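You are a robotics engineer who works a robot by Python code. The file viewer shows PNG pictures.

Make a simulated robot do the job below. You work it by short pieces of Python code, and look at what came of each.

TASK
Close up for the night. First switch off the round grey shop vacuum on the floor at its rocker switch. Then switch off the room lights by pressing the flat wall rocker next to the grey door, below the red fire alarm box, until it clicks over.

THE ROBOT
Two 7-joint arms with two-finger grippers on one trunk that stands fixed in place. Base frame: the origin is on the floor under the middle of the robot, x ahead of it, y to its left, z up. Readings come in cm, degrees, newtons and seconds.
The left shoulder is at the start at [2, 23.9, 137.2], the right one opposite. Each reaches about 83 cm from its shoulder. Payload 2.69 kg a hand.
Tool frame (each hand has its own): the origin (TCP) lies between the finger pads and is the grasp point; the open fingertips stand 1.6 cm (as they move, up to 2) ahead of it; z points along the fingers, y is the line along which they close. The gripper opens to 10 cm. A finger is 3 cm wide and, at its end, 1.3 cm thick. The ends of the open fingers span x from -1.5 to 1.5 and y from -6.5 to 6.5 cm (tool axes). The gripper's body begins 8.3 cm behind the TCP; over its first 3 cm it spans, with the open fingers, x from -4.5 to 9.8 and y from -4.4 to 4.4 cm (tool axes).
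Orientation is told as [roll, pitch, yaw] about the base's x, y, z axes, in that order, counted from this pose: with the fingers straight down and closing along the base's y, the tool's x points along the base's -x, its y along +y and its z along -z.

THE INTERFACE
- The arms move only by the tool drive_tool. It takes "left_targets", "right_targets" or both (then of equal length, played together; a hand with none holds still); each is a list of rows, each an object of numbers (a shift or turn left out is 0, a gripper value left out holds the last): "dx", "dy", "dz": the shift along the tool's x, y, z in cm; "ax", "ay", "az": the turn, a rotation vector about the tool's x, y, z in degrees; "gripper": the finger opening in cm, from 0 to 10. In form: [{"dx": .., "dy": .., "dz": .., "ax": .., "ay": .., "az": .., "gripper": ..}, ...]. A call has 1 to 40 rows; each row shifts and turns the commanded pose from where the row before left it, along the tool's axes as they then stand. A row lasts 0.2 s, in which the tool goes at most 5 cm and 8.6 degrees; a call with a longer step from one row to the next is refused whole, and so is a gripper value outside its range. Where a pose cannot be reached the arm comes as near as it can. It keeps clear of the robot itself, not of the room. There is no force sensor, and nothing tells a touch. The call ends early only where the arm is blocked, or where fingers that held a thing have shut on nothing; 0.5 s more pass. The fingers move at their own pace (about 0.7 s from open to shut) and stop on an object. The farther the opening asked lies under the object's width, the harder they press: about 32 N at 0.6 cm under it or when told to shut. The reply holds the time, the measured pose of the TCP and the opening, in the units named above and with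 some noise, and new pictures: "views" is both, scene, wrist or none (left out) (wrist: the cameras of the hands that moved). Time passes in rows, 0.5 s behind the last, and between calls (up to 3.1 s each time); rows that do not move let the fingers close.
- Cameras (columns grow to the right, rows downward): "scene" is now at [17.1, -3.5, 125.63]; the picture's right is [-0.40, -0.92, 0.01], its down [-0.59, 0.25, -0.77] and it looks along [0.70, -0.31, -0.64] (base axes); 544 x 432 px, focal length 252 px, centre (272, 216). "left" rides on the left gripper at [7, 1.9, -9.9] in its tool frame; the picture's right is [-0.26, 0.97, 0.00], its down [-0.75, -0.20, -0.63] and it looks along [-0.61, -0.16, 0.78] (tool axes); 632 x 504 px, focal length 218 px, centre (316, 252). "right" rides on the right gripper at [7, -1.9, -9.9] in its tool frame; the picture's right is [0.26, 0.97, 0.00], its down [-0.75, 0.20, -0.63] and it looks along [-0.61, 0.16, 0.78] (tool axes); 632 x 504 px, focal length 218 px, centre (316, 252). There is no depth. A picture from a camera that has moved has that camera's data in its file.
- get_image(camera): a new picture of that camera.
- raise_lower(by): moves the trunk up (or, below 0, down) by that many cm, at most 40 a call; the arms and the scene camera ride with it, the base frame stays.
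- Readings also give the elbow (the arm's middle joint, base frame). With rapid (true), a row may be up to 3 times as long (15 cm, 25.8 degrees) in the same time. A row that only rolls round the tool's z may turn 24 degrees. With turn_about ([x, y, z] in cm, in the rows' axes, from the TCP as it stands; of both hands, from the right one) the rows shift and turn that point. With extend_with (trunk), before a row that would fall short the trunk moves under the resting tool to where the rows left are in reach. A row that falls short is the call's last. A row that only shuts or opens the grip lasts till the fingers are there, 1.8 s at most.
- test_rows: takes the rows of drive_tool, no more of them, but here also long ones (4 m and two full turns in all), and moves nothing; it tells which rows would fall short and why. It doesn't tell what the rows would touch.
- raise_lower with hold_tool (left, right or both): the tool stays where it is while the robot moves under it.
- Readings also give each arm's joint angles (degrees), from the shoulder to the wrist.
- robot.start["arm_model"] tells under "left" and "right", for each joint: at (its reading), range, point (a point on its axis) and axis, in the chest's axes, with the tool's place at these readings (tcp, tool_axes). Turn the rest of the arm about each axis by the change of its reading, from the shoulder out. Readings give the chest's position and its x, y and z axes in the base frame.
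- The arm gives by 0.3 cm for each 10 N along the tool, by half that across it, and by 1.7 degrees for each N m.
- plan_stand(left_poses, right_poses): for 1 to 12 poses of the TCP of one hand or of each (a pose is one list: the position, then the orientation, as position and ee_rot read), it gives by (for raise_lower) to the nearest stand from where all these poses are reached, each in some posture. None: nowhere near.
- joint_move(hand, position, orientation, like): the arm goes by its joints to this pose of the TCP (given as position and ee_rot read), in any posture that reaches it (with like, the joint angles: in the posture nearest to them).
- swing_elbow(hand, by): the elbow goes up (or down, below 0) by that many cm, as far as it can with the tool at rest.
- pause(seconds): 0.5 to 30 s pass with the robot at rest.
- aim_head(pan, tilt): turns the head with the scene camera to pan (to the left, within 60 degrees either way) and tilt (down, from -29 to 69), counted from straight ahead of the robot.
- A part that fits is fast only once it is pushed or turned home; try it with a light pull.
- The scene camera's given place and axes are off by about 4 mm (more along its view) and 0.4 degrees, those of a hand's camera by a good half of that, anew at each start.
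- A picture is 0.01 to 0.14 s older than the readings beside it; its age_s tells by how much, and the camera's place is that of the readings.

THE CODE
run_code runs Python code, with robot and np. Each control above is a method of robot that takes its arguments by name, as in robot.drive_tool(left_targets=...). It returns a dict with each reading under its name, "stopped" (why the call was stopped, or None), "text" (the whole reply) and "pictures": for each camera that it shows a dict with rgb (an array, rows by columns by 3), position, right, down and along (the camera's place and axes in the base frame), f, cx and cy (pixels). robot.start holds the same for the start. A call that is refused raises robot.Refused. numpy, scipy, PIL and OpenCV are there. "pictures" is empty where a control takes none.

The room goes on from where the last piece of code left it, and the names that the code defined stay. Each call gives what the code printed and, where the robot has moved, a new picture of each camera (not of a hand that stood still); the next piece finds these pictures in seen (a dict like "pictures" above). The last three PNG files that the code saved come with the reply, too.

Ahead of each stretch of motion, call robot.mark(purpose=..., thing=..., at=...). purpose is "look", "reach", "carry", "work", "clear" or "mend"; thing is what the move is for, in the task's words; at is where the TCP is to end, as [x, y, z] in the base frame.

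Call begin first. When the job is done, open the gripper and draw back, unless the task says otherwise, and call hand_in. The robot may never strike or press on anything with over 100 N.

Request:
begin()

```text
The code runs in /workdir/runs/start0.
clock: 0.0
left_position: [42.98, 0.96, 128.71]
left_ee_rot: [0.1, 0.1, 0.0]
left_opening: 10.01
left_joint angles: [148.7, -5.9, 36.9, 93.9, -17.4, -57.8, 44.2]
left_elbow: [20.47, 18.72, 163.14]
right_position: [40.01, -39.69, 133.67]
right_ee_rot: [0.2, 0.0, 0.1]
right_opening: 10.01
right_joint angles: [160.1, -3.5, -32.6, 104.5, 16.1, -60.5, -38.1]
right_elbow: [15.52, -23.65, 166.71]
trunk travel left (down, up): [-59.9, 9.1]
chest position: [2.35, 0.03, 137.17]
chest axes: [[0.9999, -0.0002, -0.0173], [0.0002, 1.0, 0.0], [0.0173, 0.0, 0.9999]]
head pan, tilt: [-23.8, 39.0]
at 0 s; pictures: scene, right, left
```

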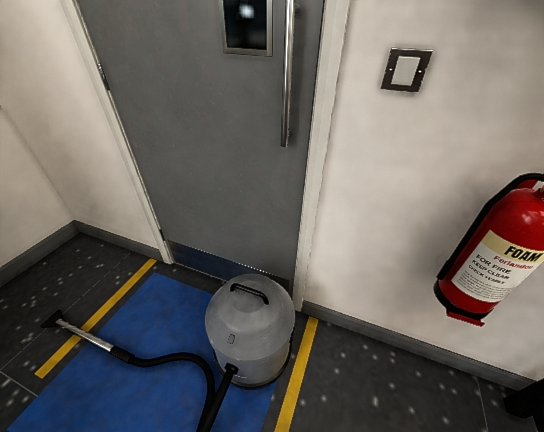

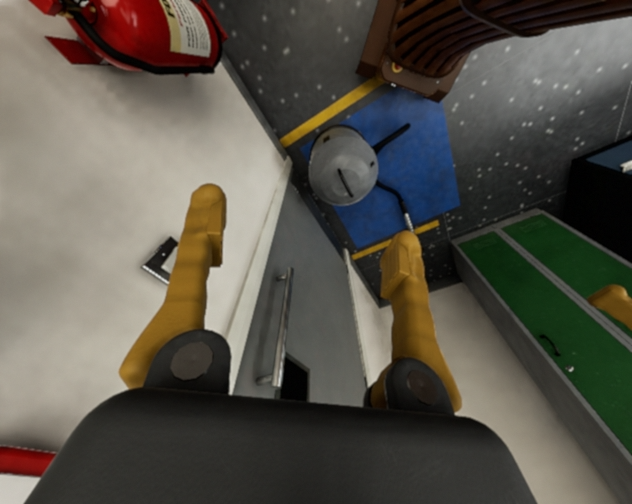

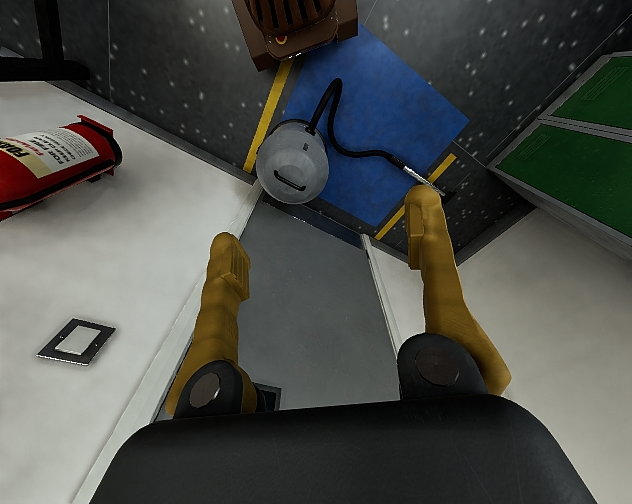

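```python
from PIL import Image
import cv2
print(robot.start.keys())
S=robot.start
for k,p in S['pictures'].items():
    print(k,{a:(np.round(b,3) if a!='rgb' else b.shape) for a,b in p.items()})
print(S['arm_model'])
def crop(p,box,name,sc=6):
    im=Image.fromarray(np.asarray(p['rgb']).astype('uint8')).crop(box)
    im=im.resize((im.width*sc,im.height*sc),Image.BICUBIC); im.save(name)
P0=S['pictures']
crop(P0['scene'],(190,260,310,400),'a.png',7)
crop(P0['scene'],(365,30,450,110),'b.png',10)
crop(P0['left'],(245,105,345,215),'c.png',8)
```

```text
dict_keys(['stopped', 'text', 'clock', 'left_position', 'left_ee_rot', 'left_opening', 'left_joint angles', 'left_elbow', 'right_position', 'right_ee_rot', 'right_opening', 'right_joint angles', 'right_elbow', 'trunk travel left (down, up)', 'chest position', 'chest axes', 'head pan, tilt', 'pictures', 'arm_model'])
scene {'position': array([ 17.1 ,  -3.5 , 125.63]), 'right': array([-0.403, -0.915,  0.007]), 'down': array([-0.59 ,  0.254, -0.767]), 'along': array([ 0.7  , -0.313, -0.642]), 'f': np.float64(252.3), 'cx': np.float64(272.0), 'cy': np.float64(216.0), 'age_s': np.float64(0.034), 'rgb': (432, 544, 3)}
right {'position': array([ 33.16, -41.51, 143.52]), 'right': array([-0.258,  0.966,  0.004]), 'down': array([0.751, 0.198, 0.63 ]), 'along': array([ 0.608,  0.165, -0.777]), 'f': np.float64(218.1), 'cx': np.float64(316.0), 'cy': np.float64(252.0), 'age_s': np.float64(0.051), 'rgb': (504, 632, 3)}
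left {'position': array([ 36.18,   2.74, 138.66]), 'right': array([0.259, 0.966, 0.002]), 'down': array([ 0.751, -0.203,  0.628]), 'along': array([ 0.607, -0.161, -0.778]), 'f': np.float64(218.1), 'cx': np.float64(316.0), 'cy': np.float64(252.0), 'age_s': np.float64(0.051), 'rgb': (504, 632, 3)}
{'left': {'at': [148.66, -5.85, 36.93, 93.87, -17.41, -57.8, 44.24], 'range': [[-66.0, 170.0], [-23.0, 147.0], [-147.0, 147.0], [2.0, 144.0], [-164.0, 164.0], [-115.0, 115.0], [-172.0, 172.0]], 'point': [[-0.37, 16.98, 0.04], [-0.37, 23.89, 0.04], [4.49, 22.9, 8.34], [17.78, 18.83, 26.37], [25.33, 12.8, 23.92], [37.95, 0.87, 13.52], [38.13, 0.88, 8.02]], 'axis': [[0.0, -1.0, 0.0], [-0.863, 0.0, 0.5052], [-0.5026, 0.1019, -0.8585], [0.5597, 0.7952, -0.2332], [-0.6235, 0.5895, 0.5136], [-0.6974, -0.7162, -0.0246], [-0.0331, -0.002, 0.9994]], 'slides': [False, False, False, False, False, False, False], 'tcp': [38.63, 0.91, -6.97], 'tool_axes': [[-0.9995, 0.0002, -0.0331], [0.0002, 1.0, 0.002], [0.0331, 0.002, -0.9994]]}, 'right': {'at': [160.11, -3.45, -32.57, 104.47, 16.1, -60.48, -38.09], 'range': [[-66.0, 170.0], [-23.0, 147.0], [-147.0, 147.0], [2.0, 144.0], [-164.0, 164.0], [-115.0, 115.0], [-172.0, 172.0]], 'point': [[-0.37, -16.97, 0.04], [-0.37, -23.88, 0.04], [2.76, -23.29, 9.17], [12.44, -23.52, 29.77], [20.64, -28.85, 27.82], [34.84, -39.68, 18.29], [35.03, -39.67, 12.8]], 'axis': [[0.0, -1.0, 0.0], [0.9461, 0.0, -0.3239], [0.3233, 0.0603, 0.9444], [0.4929, 0.8412, -0.2224], [0.7014, -0.5354, -0.4705], [-0.6164, -0.7871, -0.0231], [0.0341, 0.0027, -0.9994]], 'slides': [False, False, False, False, False, False, False], 'tcp': [35.54, -39.63, -2.19], 'tool_axes': [[-0.9994, -0.0001, -0.0341], [-0.0002, 1.0, 0.0027], [0.0341, 0.0027, -0.9994]]}}
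at 0 s; pictures: a.png, b.png, c.png
```

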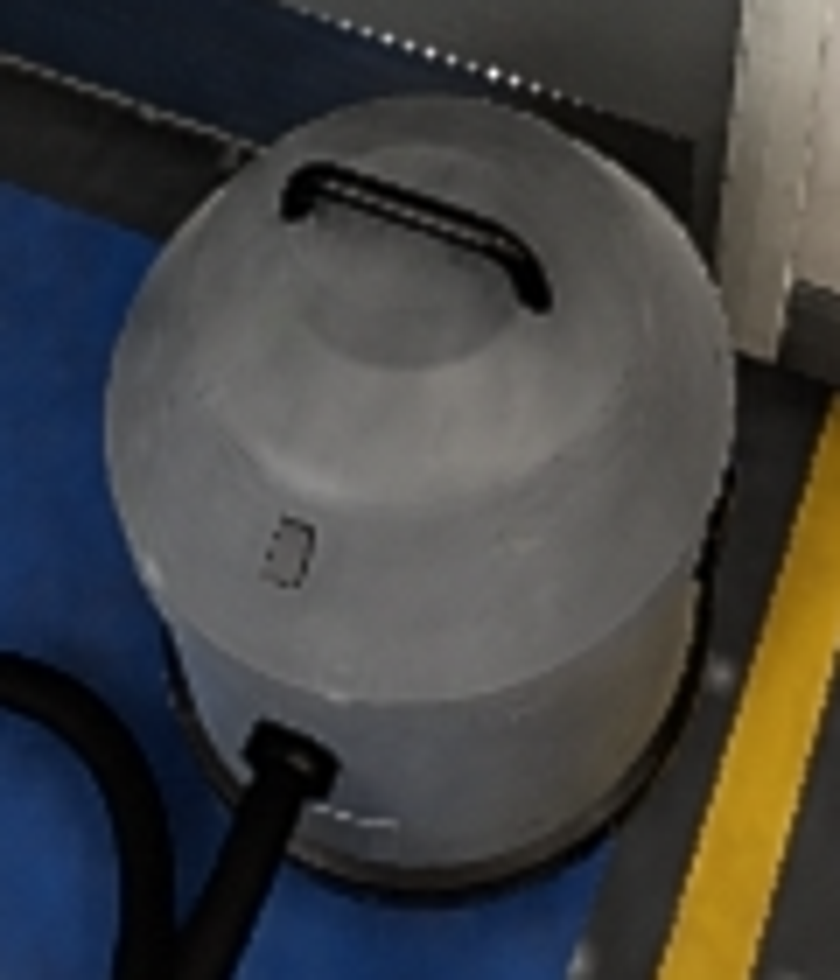

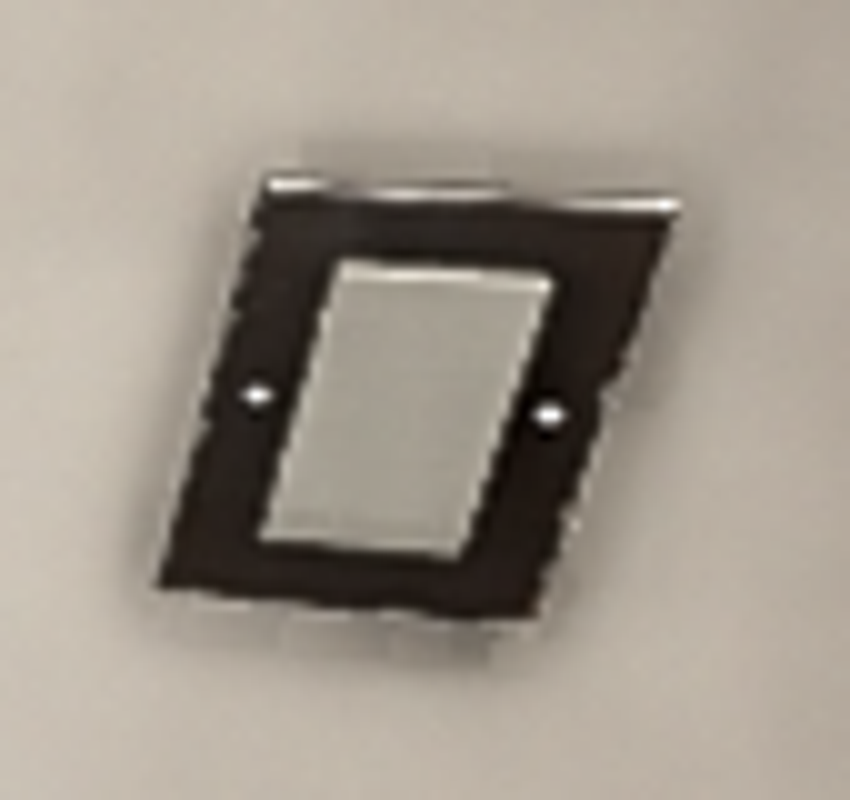

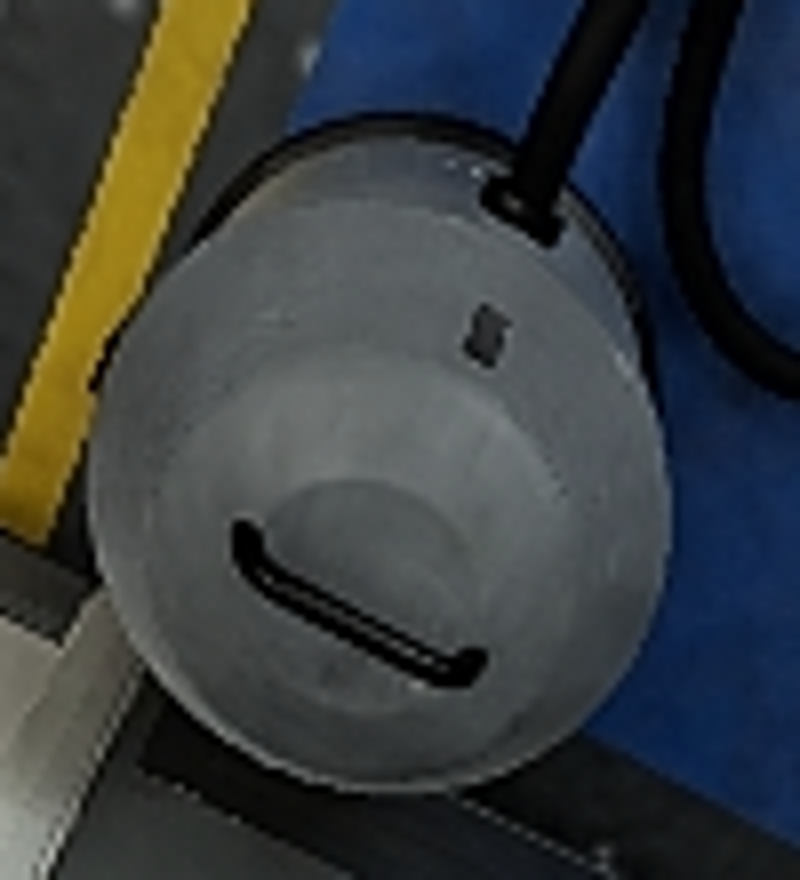

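```python
crop(P0['right'],(300,115,390,215),'a.png',9)
crop(P0['left'],(25,305,125,380),'b.png',9)
crop(P0['right'],(130,225,200,295),'c.png',10)
def ray(p,u,v):
    d=np.array(p['along'])+np.array(p['right'])*(u-p['cx'])/p['f']+np.array(p['down'])*(v-p['cy'])/p['f']
    return np.array(p['position'],float),d/np.linalg.norm(d)
def tri(obs):
    A=np.zeros((3,3));b=np.zeros(3);R=[]
    for p,u,v in obs:
        o,d=ray(p,u,v);M=np.eye(3)-np.outer(d,d);A+=M;b+=M@o;R.append((o,M))
    x=np.linalg.solve(A,b)
    return np.round(x,2),[round(float(np.linalg.norm(M@(x-o))),2) for o,M in R]
def proj(p,x):
    r=np.array(x)-p['position'];z=r@p['along']
    return np.array([p['cx']+p['f']*(r@p['right'])/z,p['cy']+p['f']*(r@p['down'])/z])
def onplane(p,u,v,p0,n):
    o,d=ray(p,u,v);return o+d*((np.array(p0)-o)@n)/(d@n)
print(tri([(P0['scene'],231.4,339),(P0['left'],305.9,147.1),(P0['right'],371,165)]))
```

```text
(array([58.26, -7.35, 37.57]), [0.27, 0.19, 0.13])
at 0 s; pictures: a.png, b.png, c.png
```

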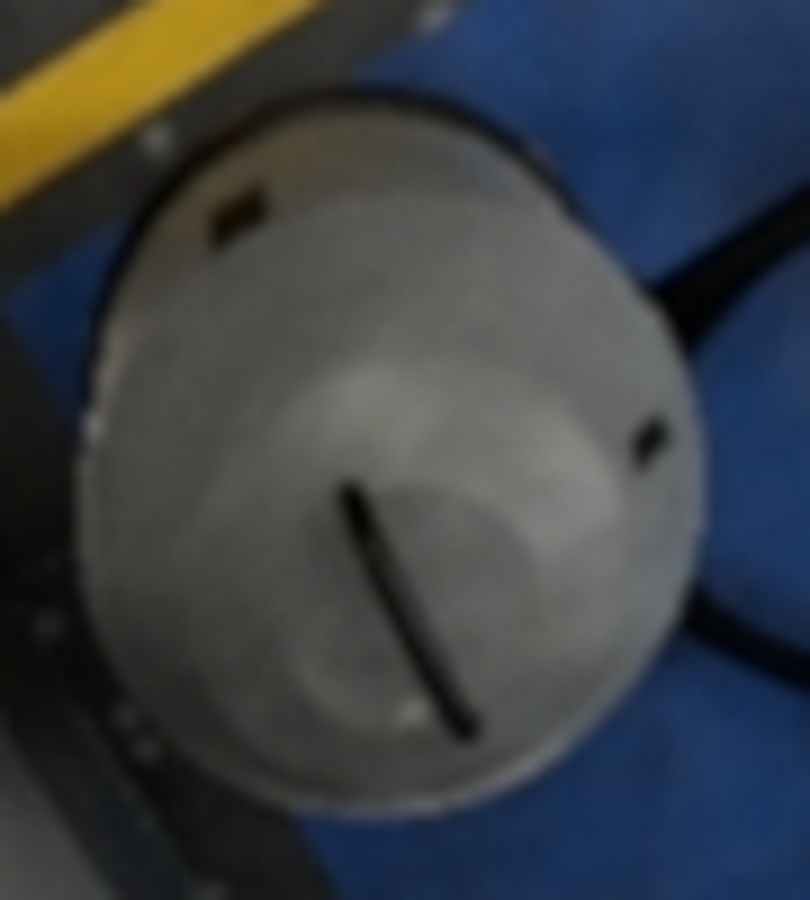

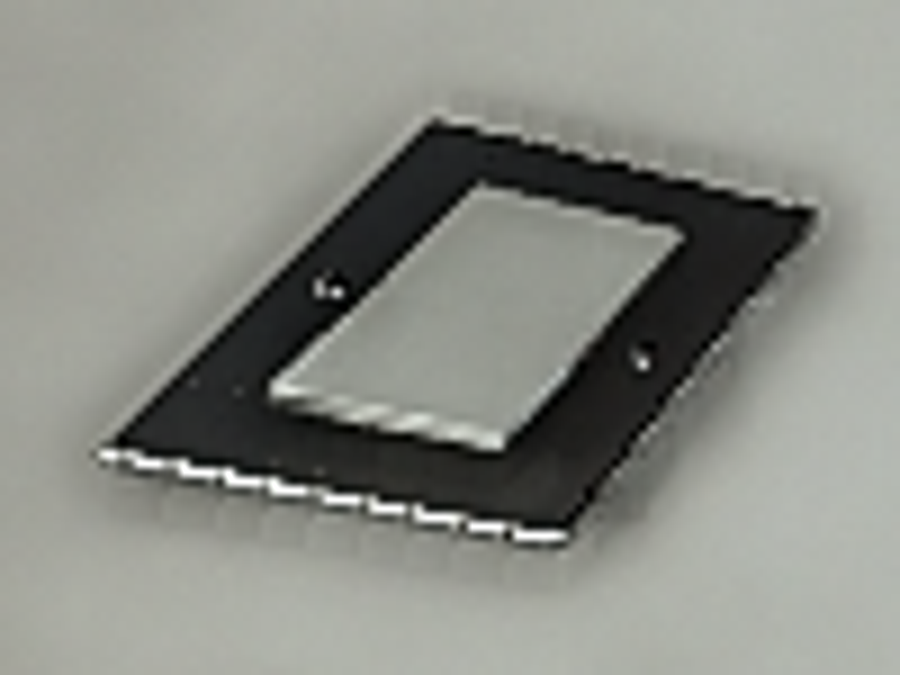

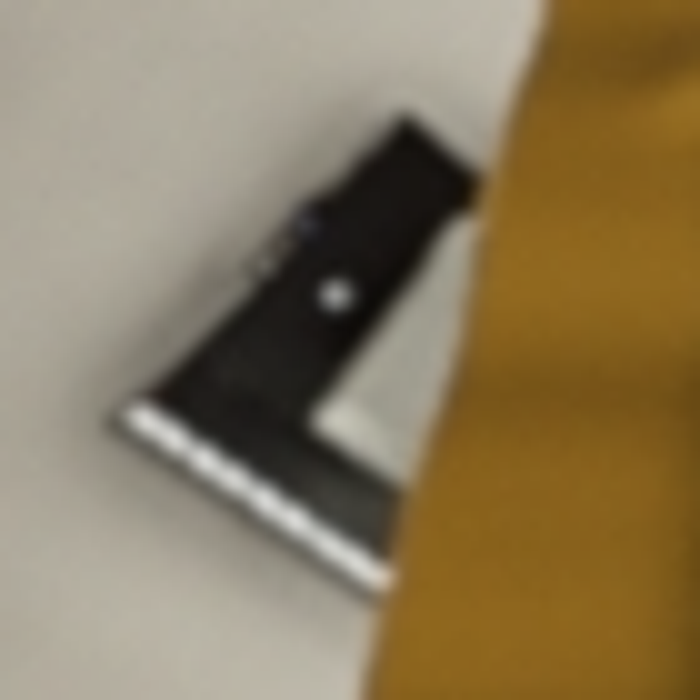

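```python
sc=lambda x,y:(P0['scene'],365+x/10,30+y/10)
lf=lambda x,y:(P0['left'],25+x/9,305+y/9)
rt=lambda x,y:(P0['right'],130+x/10,225+y/10)
pts={'TL':[sc(265,185),lf(572,540)],'TR':[sc(680,208),lf(100,455),rt(125,412)],'BL':[sc(157,587),lf(822,210)],'BR':[sc(535,620),lf(432,118),rt(405,113)],
'sL':[sc(257,394),lf(642,358)],'sR':[sc(549,414),lf(329,289),rt(336,295)],
'rTL':[sc(340,266),lf(505,440)],'rTR':[sc(553,282),lf(272,388),rt(315,415)],'rBL':[sc(260,540),lf(686,234)],'rBR':[sc(462,557),lf(482,183),rt(455,215)]}
for k,v in pts.items(): print(k,tri(v))
s2=lambda x,y:(P0['scene'],190+x/7,260+y/7)
l2=lambda x,y:(P0['left'],245+x/8,105+y/8)
r2=lambda x,y:(P0['right'],300+x/9,115+y/9)
print('sw',tri([s2(290,553),l2(487,337),r2(650,440)]))
print('h1',tri([s2(292,212),l2(477,657),r2(470,728)]))
print('h2',tri([s2(540,303),l2(245,528),r2(350,490)]))
print('hose',tri([s2(292,757),l2(520,210)]))
for uv in [(303,312),(540,395),(160,262),(78,232)]:
    print(onplane(P0['scene'],*uv,[0,0,0],np.array([0,0,1.])))
```

```text
TL (array([ 69.87, -56.8 , 117.78]), [0.38, 0.38])
TR (array([ 63.17, -62.09, 117.94]), [0.39, 0.34, 0.12])
BL (array([ 69.39, -56.24, 109.43]), [0.33, 0.33])
BR (array([ 63.04, -61.88, 109.62]), [0.42, 0.36, 0.07])
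sL (array([ 68.67, -57.15, 113.77]), [0.27, 0.27])
sR (array([ 63.8 , -61.04, 113.92]), [0.35, 0.31, 0.07])
rTL (array([ 67.34, -57.17, 116.5 ]), [0.34, 0.34])
rTR (array([ 64.02, -60.09, 116.47]), [0.37, 0.35, 0.02])
rBL (array([ 67.84, -57.7 , 110.76]), [0.24, 0.24])
rBR (array([ 64.44, -60.59, 110.78]), [0.34, 0.33, 0.11])
sw (array([57.75, -7.29, 38.55]), [0.28, 0.13, 0.36])
h1 (array([ 72.74, -12.21,  43.67]), [0.09, 0.1, 0.05])
h2 (array([ 62.72, -22.4 ,  43.03]), [0.22, 0.11, 0.21])
hose (array([55.07, -4.91, 23.08]), [0.12, 0.12])
[ 74.49970062 -47.81766529   0.        ]
[   1.48019125 -121.30698479    0.        ]
[140.62296031  18.8058334    0.        ]
[1.92732823e+02 6.99107568e+01 1.42108547e-14]
at 0 s; pictures: none, as the robot has not moved
```

```python
from scipy.spatial.transform import Rotation as Rot, Slerp
from scipy.optimize import least_squares
R0=np.diag([-1.,1,-1])
def Rof(e): return Rot.from_euler('xyz',e,degrees=True).as_matrix()@R0
def eul(R): return Rot.from_matrix(R@R0.T).as_euler('xyz',degrees=True)
def unit(v): v=np.array(v,float); return v/np.linalg.norm(v)
def frame(z,xh):
    z=unit(z);x=unit(np.array(xh)-z*(np.array(xh)@z));return np.c_[x,np.cross(z,x),z]
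def fitc(obs,x0):
    def f(x): return [np.linalg.norm(onplane(p,u,v,[0,0,x[2]],np.array([0,0,1.]))[:2]-x[:2])-x[3] for p,u,v in obs]
    r=least_squares(f,x0);return np.round(r.x,2),np.round(r.fun,2)
rim=[s2(*a) for a in [(107,420),(150,580),(250,665),(400,703),(560,665),(690,560),(735,400)]]+[l2(*a) for a in [(360,198),(240,222),(130,330),(88,480),(150,675),(390,795),(610,690),(670,520),(630,365)]]+[r2(*a) for a in [(420,190),(560,215),(690,390),(703,520),(580,745),(370,815),(160,715),(82,530),(150,300)]]
print(fitc(rim,[67,-17,33,17]))
mid=[s2(*a) for a in [(215,410),(280,480),(400,508),(520,480),(600,420),(632,340)]]+[l2(*a) for a in [(375,345),(270,365),(200,420),(490,385),(565,490)]]+[r2(*a) for a in [(420,358),(540,385),(615,470),(300,385)]]
print(fitc(mid,[67,-17,40,12]))
rad=unit([-0.705,0.71,0]);up=np.array([0,0,1.])
sw=np.array([57.75,-7.29,38.5])
for sl in (20,35,45):
    n=rad*np.sin(np.radians(sl))+up*np.cos(np.radians(sl))
    for nm,xh in (('cam low',rad),('cam up',-rad),('side',np.cross(up,rad)),('side2',-np.cross(up,rad))):
        R=frame(-n,xh)
        poses=[list(sw+n*d)+list(eul(R)) for d in (1,12)]
        r=robot.plan_stand(left_poses=poses)
        print(sl,nm,np.round(eul(R)),r['text'])
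```

```text
(array([ 67.61, -17.36,  32.11,  17.56]), array([ 0.11,  0.13, -0.19, -0.3 , -0.29,  0.13, -0.18, -0.12, -0.08,
       -0.46, -0.36,  0.28,  0.25,  0.06,  0.06, -0.05,  0.16,  0.56,
       -0.07,  0.01,  0.24, -0.22, -0.66, -0.01,  1.01]))
(array([ 67.75, -17.24,  40.64,  12.08]), array([-0.23, -0.08, -0.29, -0.19,  0.1 , -0.25,  0.19, -0.04, -0.16,
        0.44,  0.07, -0.02,  0.09, -0.06,  0.43]))
20 cam low [  0. -20. -45.] by: None
20 cam up [  0.  20. 135.] by: None
20 side [-20.   0.  45.] by: None
20 side2 [  20.    0. -135.] by: None
35 cam low [ -0. -35. -45.] by: None
35 cam up [  0.  35. 135.] by: None
35 side [-35.   0.  45.] by: None
35 side2 [  35.   -0. -135.] by: None
45 cam low [ -0. -45. -45.] by: None
45 cam up [  0.  45. 135.] by: None
45 side [-45.   0.  45.] by: None
45 side2 [  45.    0. -135.] by: None
at 0 s; pictures: scene
```

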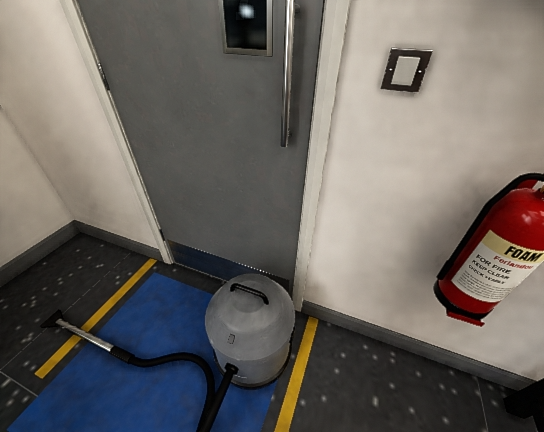

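```python
AM=S['arm_model']
def fk(h,q):
    m=AM[h];T=np.eye(4);J=[]
    for a,p,ax,qq in zip(m['at'],m['point'],m['axis'],q):
        J.append((T@np.r_[p,1])[:3])
        R=Rot.from_rotvec(unit(ax)*np.radians(qq-a)).as_matrix();A=np.eye(4);A[:3,:3]=R;A[:3,3]=np.array(p)-R@p;T=T@A
    return (T@np.r_[m['tcp'],1])[:3],T[:3,:3]@np.array(m['tool_axes']).T,np.array(J)
def ik(h,p,R,q0,chest,CA=np.eye(3)):
    pc=CA@(np.array(p)-chest);Rc=CA@R;rg=np.array(AM[h]['range'])
    def f(q):
        a,b,_=fk(h,q);return np.r_[a-pc,Rot.from_matrix(b@Rc.T).as_rotvec()*30,(q-q0)*0.002]
    r=least_squares(f,np.clip(q0,rg[:,0]+1,rg[:,1]-1),bounds=(rg[:,0],rg[:,1]));return r.x,np.linalg.norm(r.fun[:6])
def row(p0,Ra,p1,Rb,g=None):
    d=Ra.T@(np.array(p1)-p0);w=Rot.from_matrix(Ra.T@Rb).as_rotvec(degrees=True)
    r=dict(zip(['dx','dy','dz','ax','ay','az'],map(float,np.r_[d,w])))
    if g is not None:r['gripper']=g
    return r
pl=np.array(S['left_position']);Rl=Rof(S['left_ee_rot'])
for sl in (45,57):
    n=rad*np.sin(np.radians(sl))+up*np.cos(np.radians(sl))
    for nm,xh in (('cam low',rad),('cam up',-rad),('side',np.cross(up,rad)),('side2',-np.cross(up,rad))):
        R=frame(-n,xh)
        print(sl,nm,[ (np.round(q),round(e,2)) for q,e in [ik('left',sw+n*1,R,np.array(S['left_joint angles']),np.array([2.35,0,80]))]])
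        print(robot.test_rows(left_targets=[row(pl,Rl,sw+n*1,R)])['text'])
```

```text
45 cam low [(array([ 90., -16.,  14.,  63., -40.,  14.,   9.]), np.float64(0.0))]
left hand would fall short: row 1 (row 1: the arm is stretched; short by 39.5 cm and 28.0 degrees; the last pose is in reach with the trunk moved by -55.0 cm; with extend_with the robot looks for a place from which the rows are in reach)
45 cam up [(array([82., -1., 43., 63., 27., 11., 91.]), np.float64(0.0))]
left hand would fall short: row 1 (row 1: the arm is stretched; short by 43.0 cm and 65.0 degrees; the last pose is in reach with the trunk moved by -55.0 cm; with extend_with the robot looks for a place from which the rows are in reach)
45 side [(array([86., -8., 30., 63., -9.,  9., 51.]), np.float64(0.0))]
left hand would fall short: row 1 (row 1: the arm is stretched; short by 40.6 cm and 28.0 degrees; the last pose is in reach with the trunk moved by -55.0 cm; with extend_with the robot looks for a place from which the rows are in reach)
45 side2 [(array([ 91., -23.,   3.,  63., -47.,  19., -62.]), np.float64(0.0))]
left hand would fall short: row 1 (row 1: the arm is stretched; short by 39.5 cm and 60.0 degrees; the last pose is in reach with the trunk moved by -55.0 cm; with extend_with the robot looks for a place from which the rows are in reach)
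57 cam low [(array([ 86., -14.,  15.,  65., -35.,  30.,  -1.]), np.float64(0.0))]
left hand would fall short: row 1 (row 1: the arm is stretched; short by 38.4 cm and 30.0 degrees; the last pose is in reach with the trunk moved by -55.0 cm; with extend_with the robot looks for a place from which the rows are in reach)
57 cam up [(array([65., 10., 69., 65., -1., 15., 88.]), np.float64(0.0))]
left hand would fall short: row 1 (row 1: the arm is stretched; short by 43.3 cm and 66.0 degrees; the last pose is in reach with the trunk moved by -55.0 cm; with extend_with the robot looks for a place from which the rows are in reach)
57 side [(array([ 78.,   2.,  44.,  65., -28.,  20.,  50.]), np.float64(0.0))]
left hand would fall short: row 1 (row 1: the arm is stretched; short by 40.0 cm and 31.0 degrees; the last pose is in reach with the trunk moved by -55.0 cm; with extend_with the robot looks for a place from which the rows are in reach)
57 side2 [(array([ 87., -23.,  -0.,  65., -33.,  36., -75.]), np.float64(0.0))]
left hand would fall short: row 1 (row 1: the arm would meet the robot's body; short by 39.0 cm and 60.0 degrees; the last pose is in reach with the trunk moved by -55.0 cm; with extend_with the robot looks for a place from which the rows are in reach)
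at 0 s; pictures: scene
```

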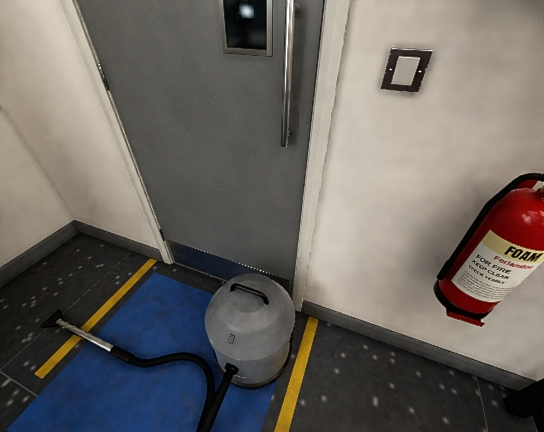

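```python
def avg(cam,n=8):
    ps=[robot.get_image(camera=cam)['pictures'][cam] for _ in range(n)]
    p=dict(ps[-1]);p['rgb']=np.mean([q['rgb'] for q in ps],0)
    for k in ('position','right','down','along'):p[k]=np.mean([q[k] for q in ps],0)
    return p
robot.mark(purpose='reach',thing='rocker switch of the shop vacuum',at=[43,1,72.7])
r=robot.raise_lower(by=-40);print(r['text'])
r=robot.raise_lower(by=-16);print(r['text'])
```

```text
clock: 5.7
left_position: [43.06, 0.99, 88.81]
left_ee_rot: [0.2, 0.1, 0.0]
left_opening: 10.01
left_joint angles: [147.8, -6.0, 36.5, 92.5, -17.5, -58.3, 43.6]
left_elbow: [21.02, 18.7, 123.13]
right_position: [40.13, -39.47, 93.6]
right_ee_rot: [0.2, 0.1, 0.1]
right_opening: 10.01
right_joint angles: [159.2, -3.4, -32.3, 103.3, 16.4, -60.8, -37.7]
right_elbow: [15.93, -23.73, 126.5]
trunk travel left (down, up): [-19.9, 49.1]
chest position: [1.7, 0.04, 97.12]
chest axes: [[0.9999, -0.0001, -0.0173], [0.0001, 1.0, 0.0], [0.0173, 0.0, 0.9999]]
head pan, tilt: [-23.8, 39.0]
clock: 8.2
left_position: [43.12, 0.93, 72.83]
left_ee_rot: [0.1, 0.1, 0.0]
left_opening: 10.01
left_joint angles: [147.5, -6.0, 36.5, 91.8, -17.6, -58.7, 43.5]
left_elbow: [21.36, 18.79, 106.77]
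right_position: [40.14, -39.49, 77.75]
right_ee_rot: [0.2, 0.1, 0.1]
right_opening: 10.01
right_joint angles: [158.9, -3.2, -32.2, 102.6, 16.4, -61.0, -37.4]
right_elbow: [15.92, -23.79, 110.72]
trunk travel left (down, up): [-3.9, 65.1]
chest position: [1.37, 0.06, 81.19]
chest axes: [[0.9999, -0.0001, -0.0172], [0.0001, 1.0, 0.0], [0.0172, 0.0, 0.9999]]
head pan, tilt: [-23.8, 39.0]
at 8 s; pictures: scene, right, left
```

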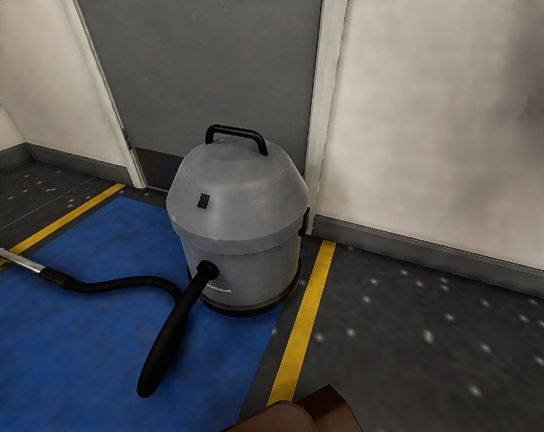

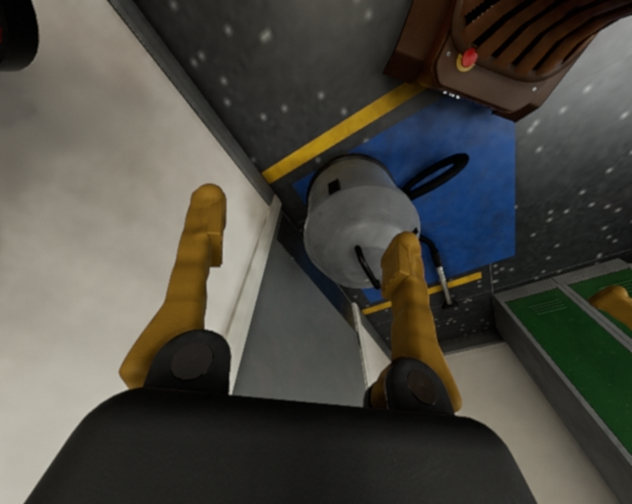

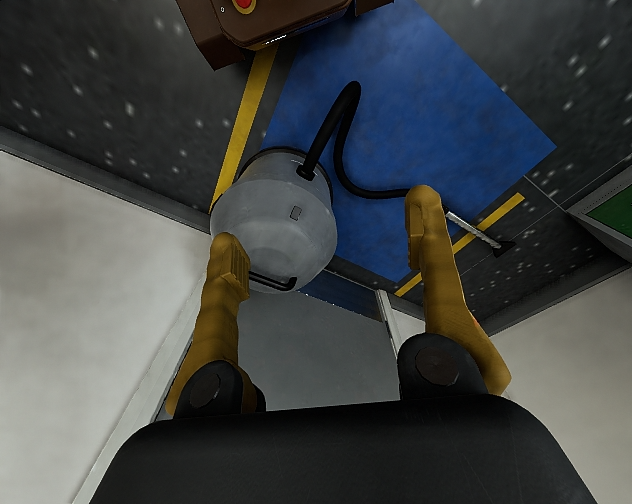

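```python
cur=r
P1={c:avg(c) for c in ('scene','left')}
def crop(p,box,name,sc=6,gain=1.0,gam=1.0):
    a=np.asarray(p['rgb']).astype('float32')[box[1]:box[3],box[0]:box[2]]
    a=cv2.resize(a,None,fx=sc,fy=sc,interpolation=cv2.INTER_CUBIC)
    a=255*(np.clip(a*gain,0,255)/255)**gam
    Image.fromarray(a.astype('uint8')).save(name)
crop(P1['scene'],(184,181,224,221),'a.png',20,1.6)
crop(P1['left'],(276,193,316,233),'b.png',20,1.6)
```

```text
at 8 s; pictures: a.png, b.png
```

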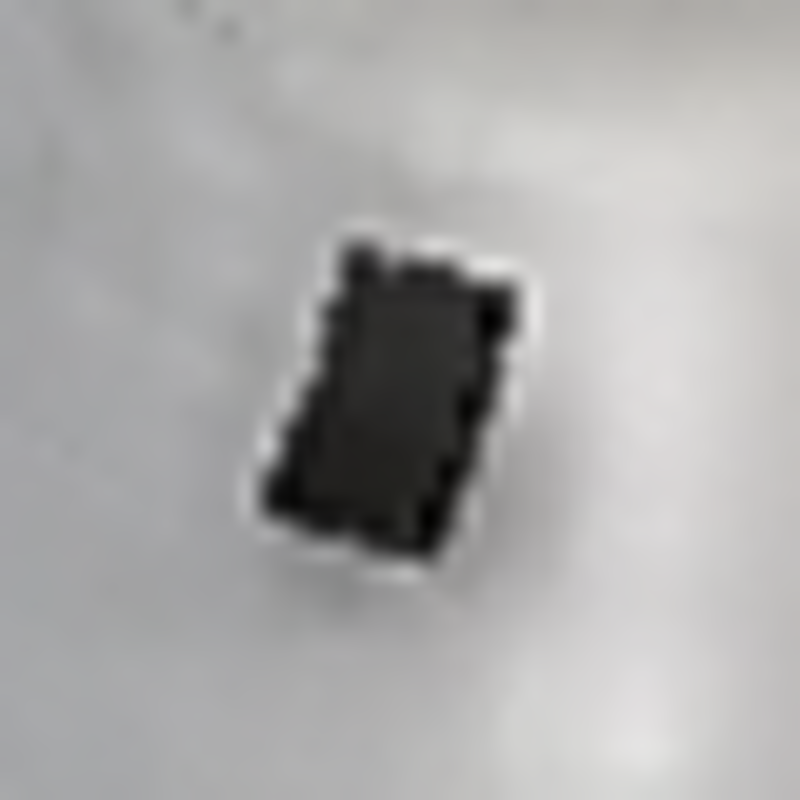

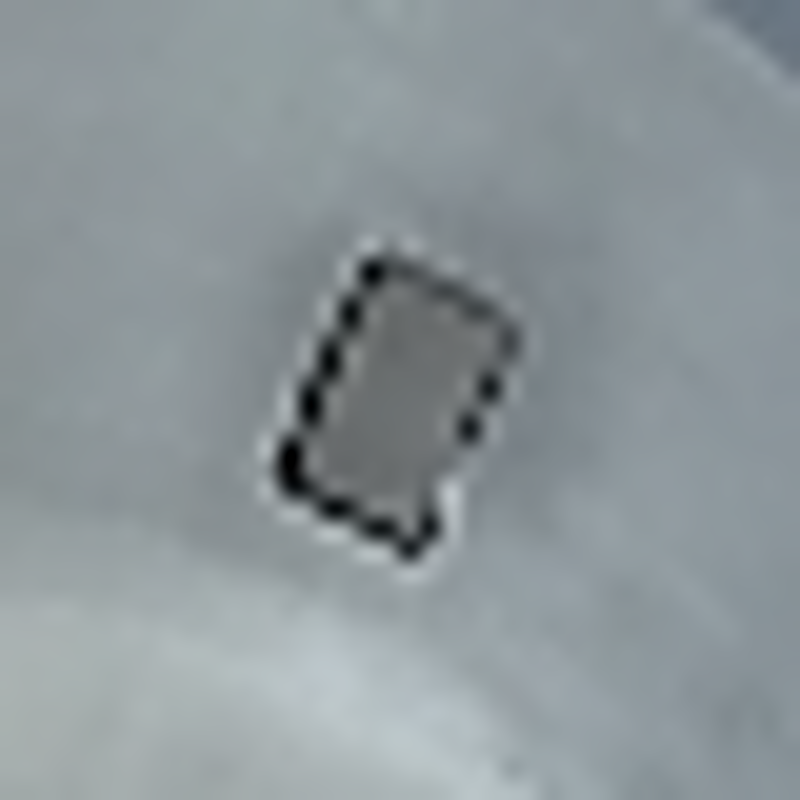

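```python
s3=lambda x,y:(P1['scene'],184+x/20,181+y/20)
l3=lambda x,y:(P1['left'],276+x/20,193+y/20)
C={'TL':[s3(345,235),l3(418,565)],'TR':[s3(525,285),l3(268,485)],'BL':[s3(252,515),l3(530,325)],'BR':[s3(435,565),l3(370,240)]}
for k,v in C.items():print(k,tri(v))
print(tri([s3(389,400),l3(396,404)]))
print(tri([s3(389,400),l3(396,404),s2(290,553),l2(487,337),r2(650,440)]))
print('hose top',tri([(P1['scene'],143,392),(P1['left'],354,85),(seen['right'],465,158)]))
crop(P1['left'],(180,170,480,330),'a.png',4,1.5)
```

```text
TL (array([58.54, -7.44, 41.66]), [0.05, 0.05])
TR (array([57.32, -8.82, 41.44]), [0.02, 0.02])
BL (array([57.05, -5.86, 39.74]), [0.0, 0.0])
BR (array([55.68, -7.28, 39.66]), [0.04, 0.04])
(array([57.15, -7.36, 40.62]), [0.01, 0.01])
(array([57.37, -7.4 , 40.12]), [0.28, 0.09, 0.35, 0.28, 0.6])
hose top (array([40.5 , 12.28, 11.75]), [0.51, 0.52, 0.44])
at 8 s; pictures: a.png
```

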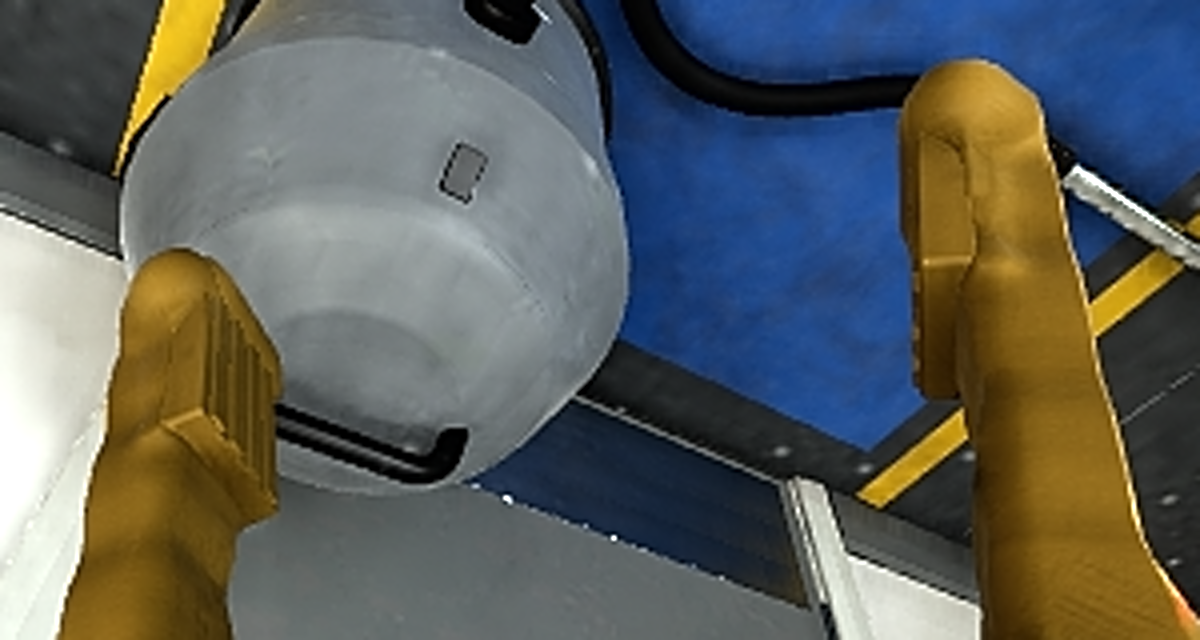

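```python
def path(p0,Ra,p1,Rb,g0=None,g1=None,via=None,step=3.5,astep=6.5,nmin=2):
    p0=np.array(p0,float);p1=np.array(p1,float)
    c=(p0+p1)/2 if via is None else np.array(via,float)
    sl=Slerp([0,1],Rot.from_matrix([Ra,Rb]))
    for N in range(nmin,41):
        t=np.linspace(0,1,N+1);s=0.5*t+0.5*(3*t**2-2*t**3)
        ps=[(1-u)**2*p0+2*u*(1-u)*c+u*u*p1 for u in s];Rs=sl(np.clip(s,0,1)).as_matrix()
        rows=[row(ps[i],Rs[i],ps[i+1],Rs[i+1],None if g1 is None else float(np.clip(g0+(g1-g0)*min(1,t[i+1]*1.6),0,10))) for i in range(N)]
        if max(np.linalg.norm([q['dx'],q['dy'],q['dz']]) for q in rows)<=step and max(np.linalg.norm([q['ax'],q['ay'],q['az']]) for q in rows)<=astep:break
    return rows
def pose(r,h):return np.array(r[h+'_position']),Rof(r[h+'_ee_rot'])
sw=np.array([57.2,-7.36,40.5]);rad=unit([-0.715,0.70,0])
n=rad*np.sin(np.radians(42))+up*np.cos(np.radians(42))
Rv=frame(-n,rad)
p,R=pose(cur,'left')
tgt=sw+n*7
rows=path(p,R,tgt,Rv,10,0,via=sw+n*17,step=4.2)
t=robot.test_rows(left_targets=rows);print(len(rows),t['text'])
if 'fall short' not in t['text']:
    robot.mark(purpose='reach',thing='rocker switch of the shop vacuum',at=list(map(float,tgt)))
    cur=robot.drive_tool(left_targets=rows);print(cur['text'],tgt,eul(Rv))
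```

```text
12 every row is in reach
clock: 12.5
left_position: [53.72, -4.07, 45.67]
left_ee_rot: [-0.1, -42.0, -44.1]
left_opening: 0.0
left_joint angles: [95.0, 7.3, 45.3, 87.8, -150.4, -22.1, 91.1]
left_elbow: [34.15, 26.01, 81.84]
right_position: [40.04, -39.57, 77.56]
right_ee_rot: [0.2, 0.1, 0.1]
right_opening: 10.01
right_joint angles: [158.9, -3.2, -32.2, 102.6, 16.4, -61.1, -37.4]
right_elbow: [15.94, -23.64, 110.27]
left joints allow a turn about the tool's z of: [280.0, -180.0]
trunk travel left (down, up): [-3.9, 65.1]
chest position: [1.58, 0.01, 81.16]
chest axes: [[0.9999, -0.0001, -0.0173], [0.0001, 1.0, 0.0], [0.0173, 0.0, 0.9999]]
head pan, tilt: [-23.8, 39.0] [53.85305069 -4.08326641 45.70201378] [  0.       -42.       -44.392647]
at 13 s; pictures: scene, left
```

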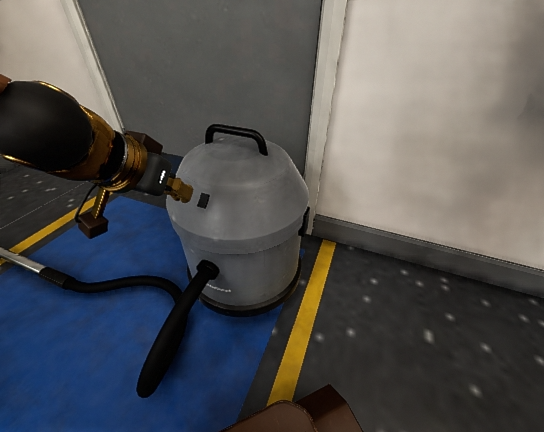

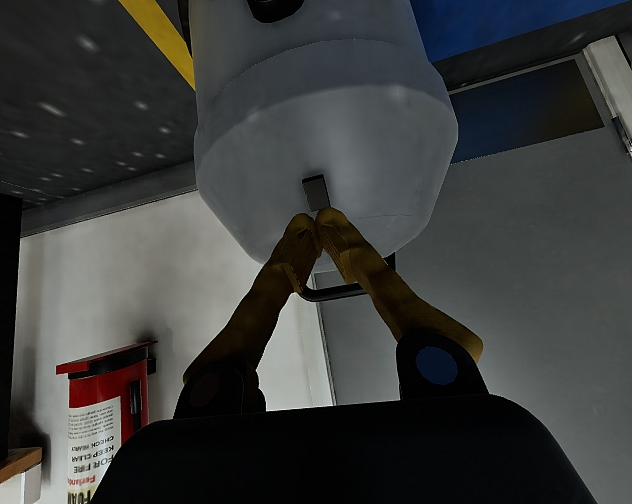

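```python
P2={c:avg(c) for c in ('scene','left')};cur2=cur
crop(P2['left'],(276,165,356,245),'a.png',12,2.6)
crop(P2['scene'],(155,165,225,225),'b.png',14,1.8)
crop(P2['left'],(230,150,410,310),'c.png',5,2.4)
```

```text
at 13 s; pictures: a.png, b.png, c.png
```

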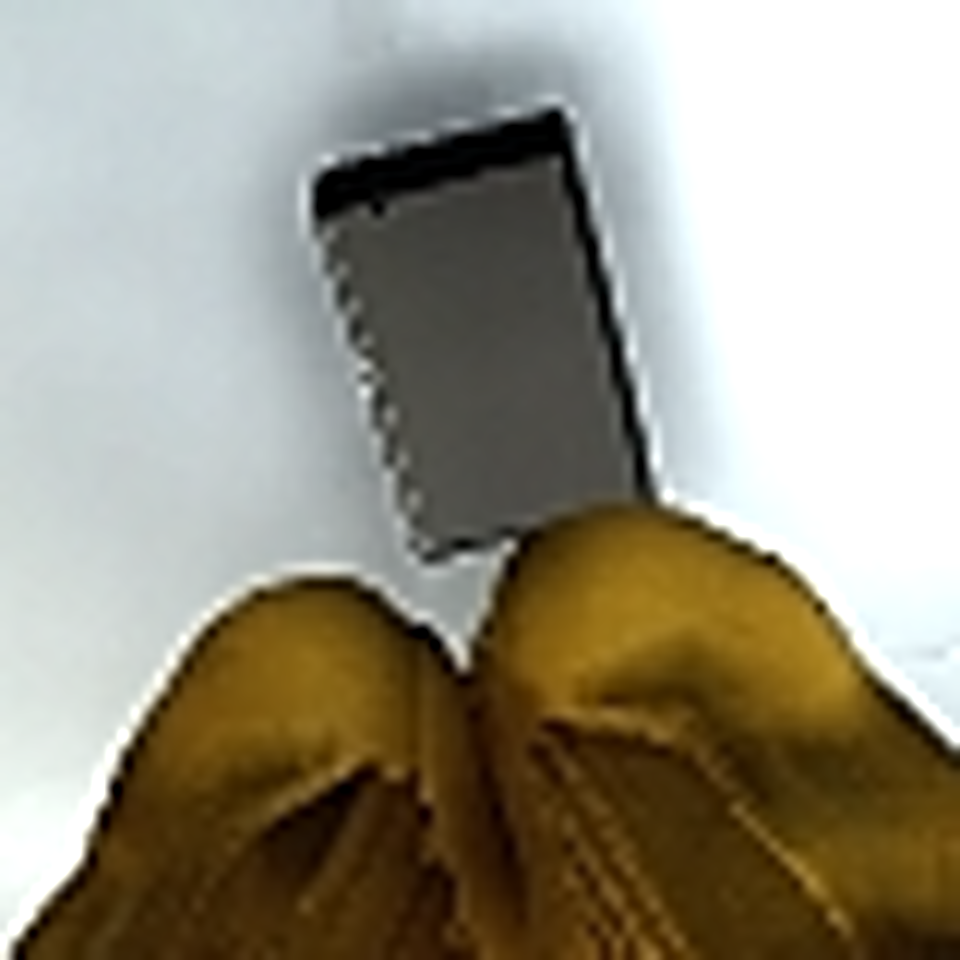

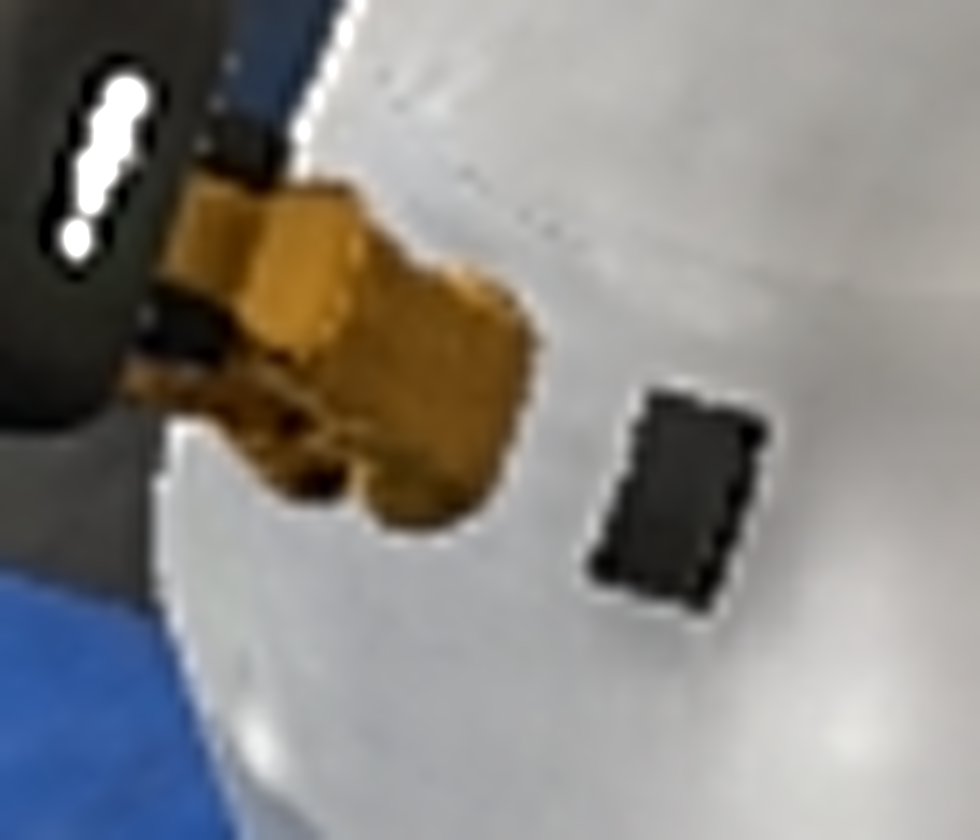

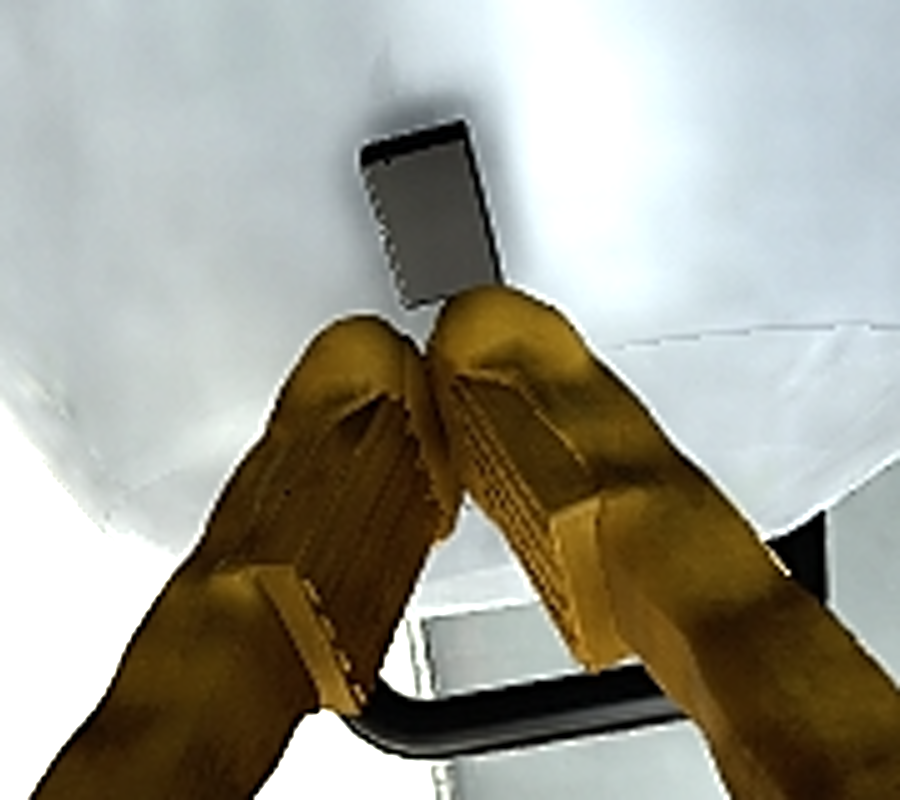

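```python
l4=lambda x,y:(P2['left'],276+x/12,165+y/12)
C={'TR':[s3(525,285),l3(275,470),l4(420,564)],'BL':[s3(252,515),l3(530,325),l4(568,152)],'BR':[s3(425,562),l3(375,245),l4(314,224)],'TL':[s3(345,235),l3(422,552),l4(652,508)]}
X={}
for k,v in C.items():X[k]=tri(v)[0];print(k,tri(v))
L=(X['TL']+X['TR']-X['BL']-X['BR'])/2;W=(X['TL']+X['BL']-X['TR']-X['BR'])/2
print(L,np.linalg.norm(L),np.degrees(np.arcsin(unit(L)[2])),W,np.linalg.norm(W))
p,R=pose(cur,'left')
for k in X:print(k,np.round(R.T@(X[k]-p),2))
crop(P1['scene'],(155,110,325,280),'a.png',6,1.5)
crop(P2['left'],(180,20,480,300),'b.png',3,2.0)
crop(P1['left'],(200,140,350,300),'c.png',6,1.6)
```

```text
TR (array([57.11, -8.69, 41.7 ]), [0.14, 0.11, 0.17])
BL (array([56.8 , -5.84, 40.12]), [0.16, 0.08, 0.13])
BR (array([55.61, -7.18, 40.03]), [0.2, 0.06, 0.23])
TL (array([58.31, -7.37, 41.83]), [0.03, 0.01, 0.03])
[ 1.505 -1.52   1.69 ] 2.7260823538550722 38.31155234212416 [1.195 1.33  0.11 ] 1.791375170085819
TR [-1.54 -0.95  6.73]
BL [1.15 0.88 6.43]
BR [ 1.16 -0.91  6.55]
TL [-1.59  0.84  6.59]
at 13 s; pictures: a.png, b.png, c.png
```

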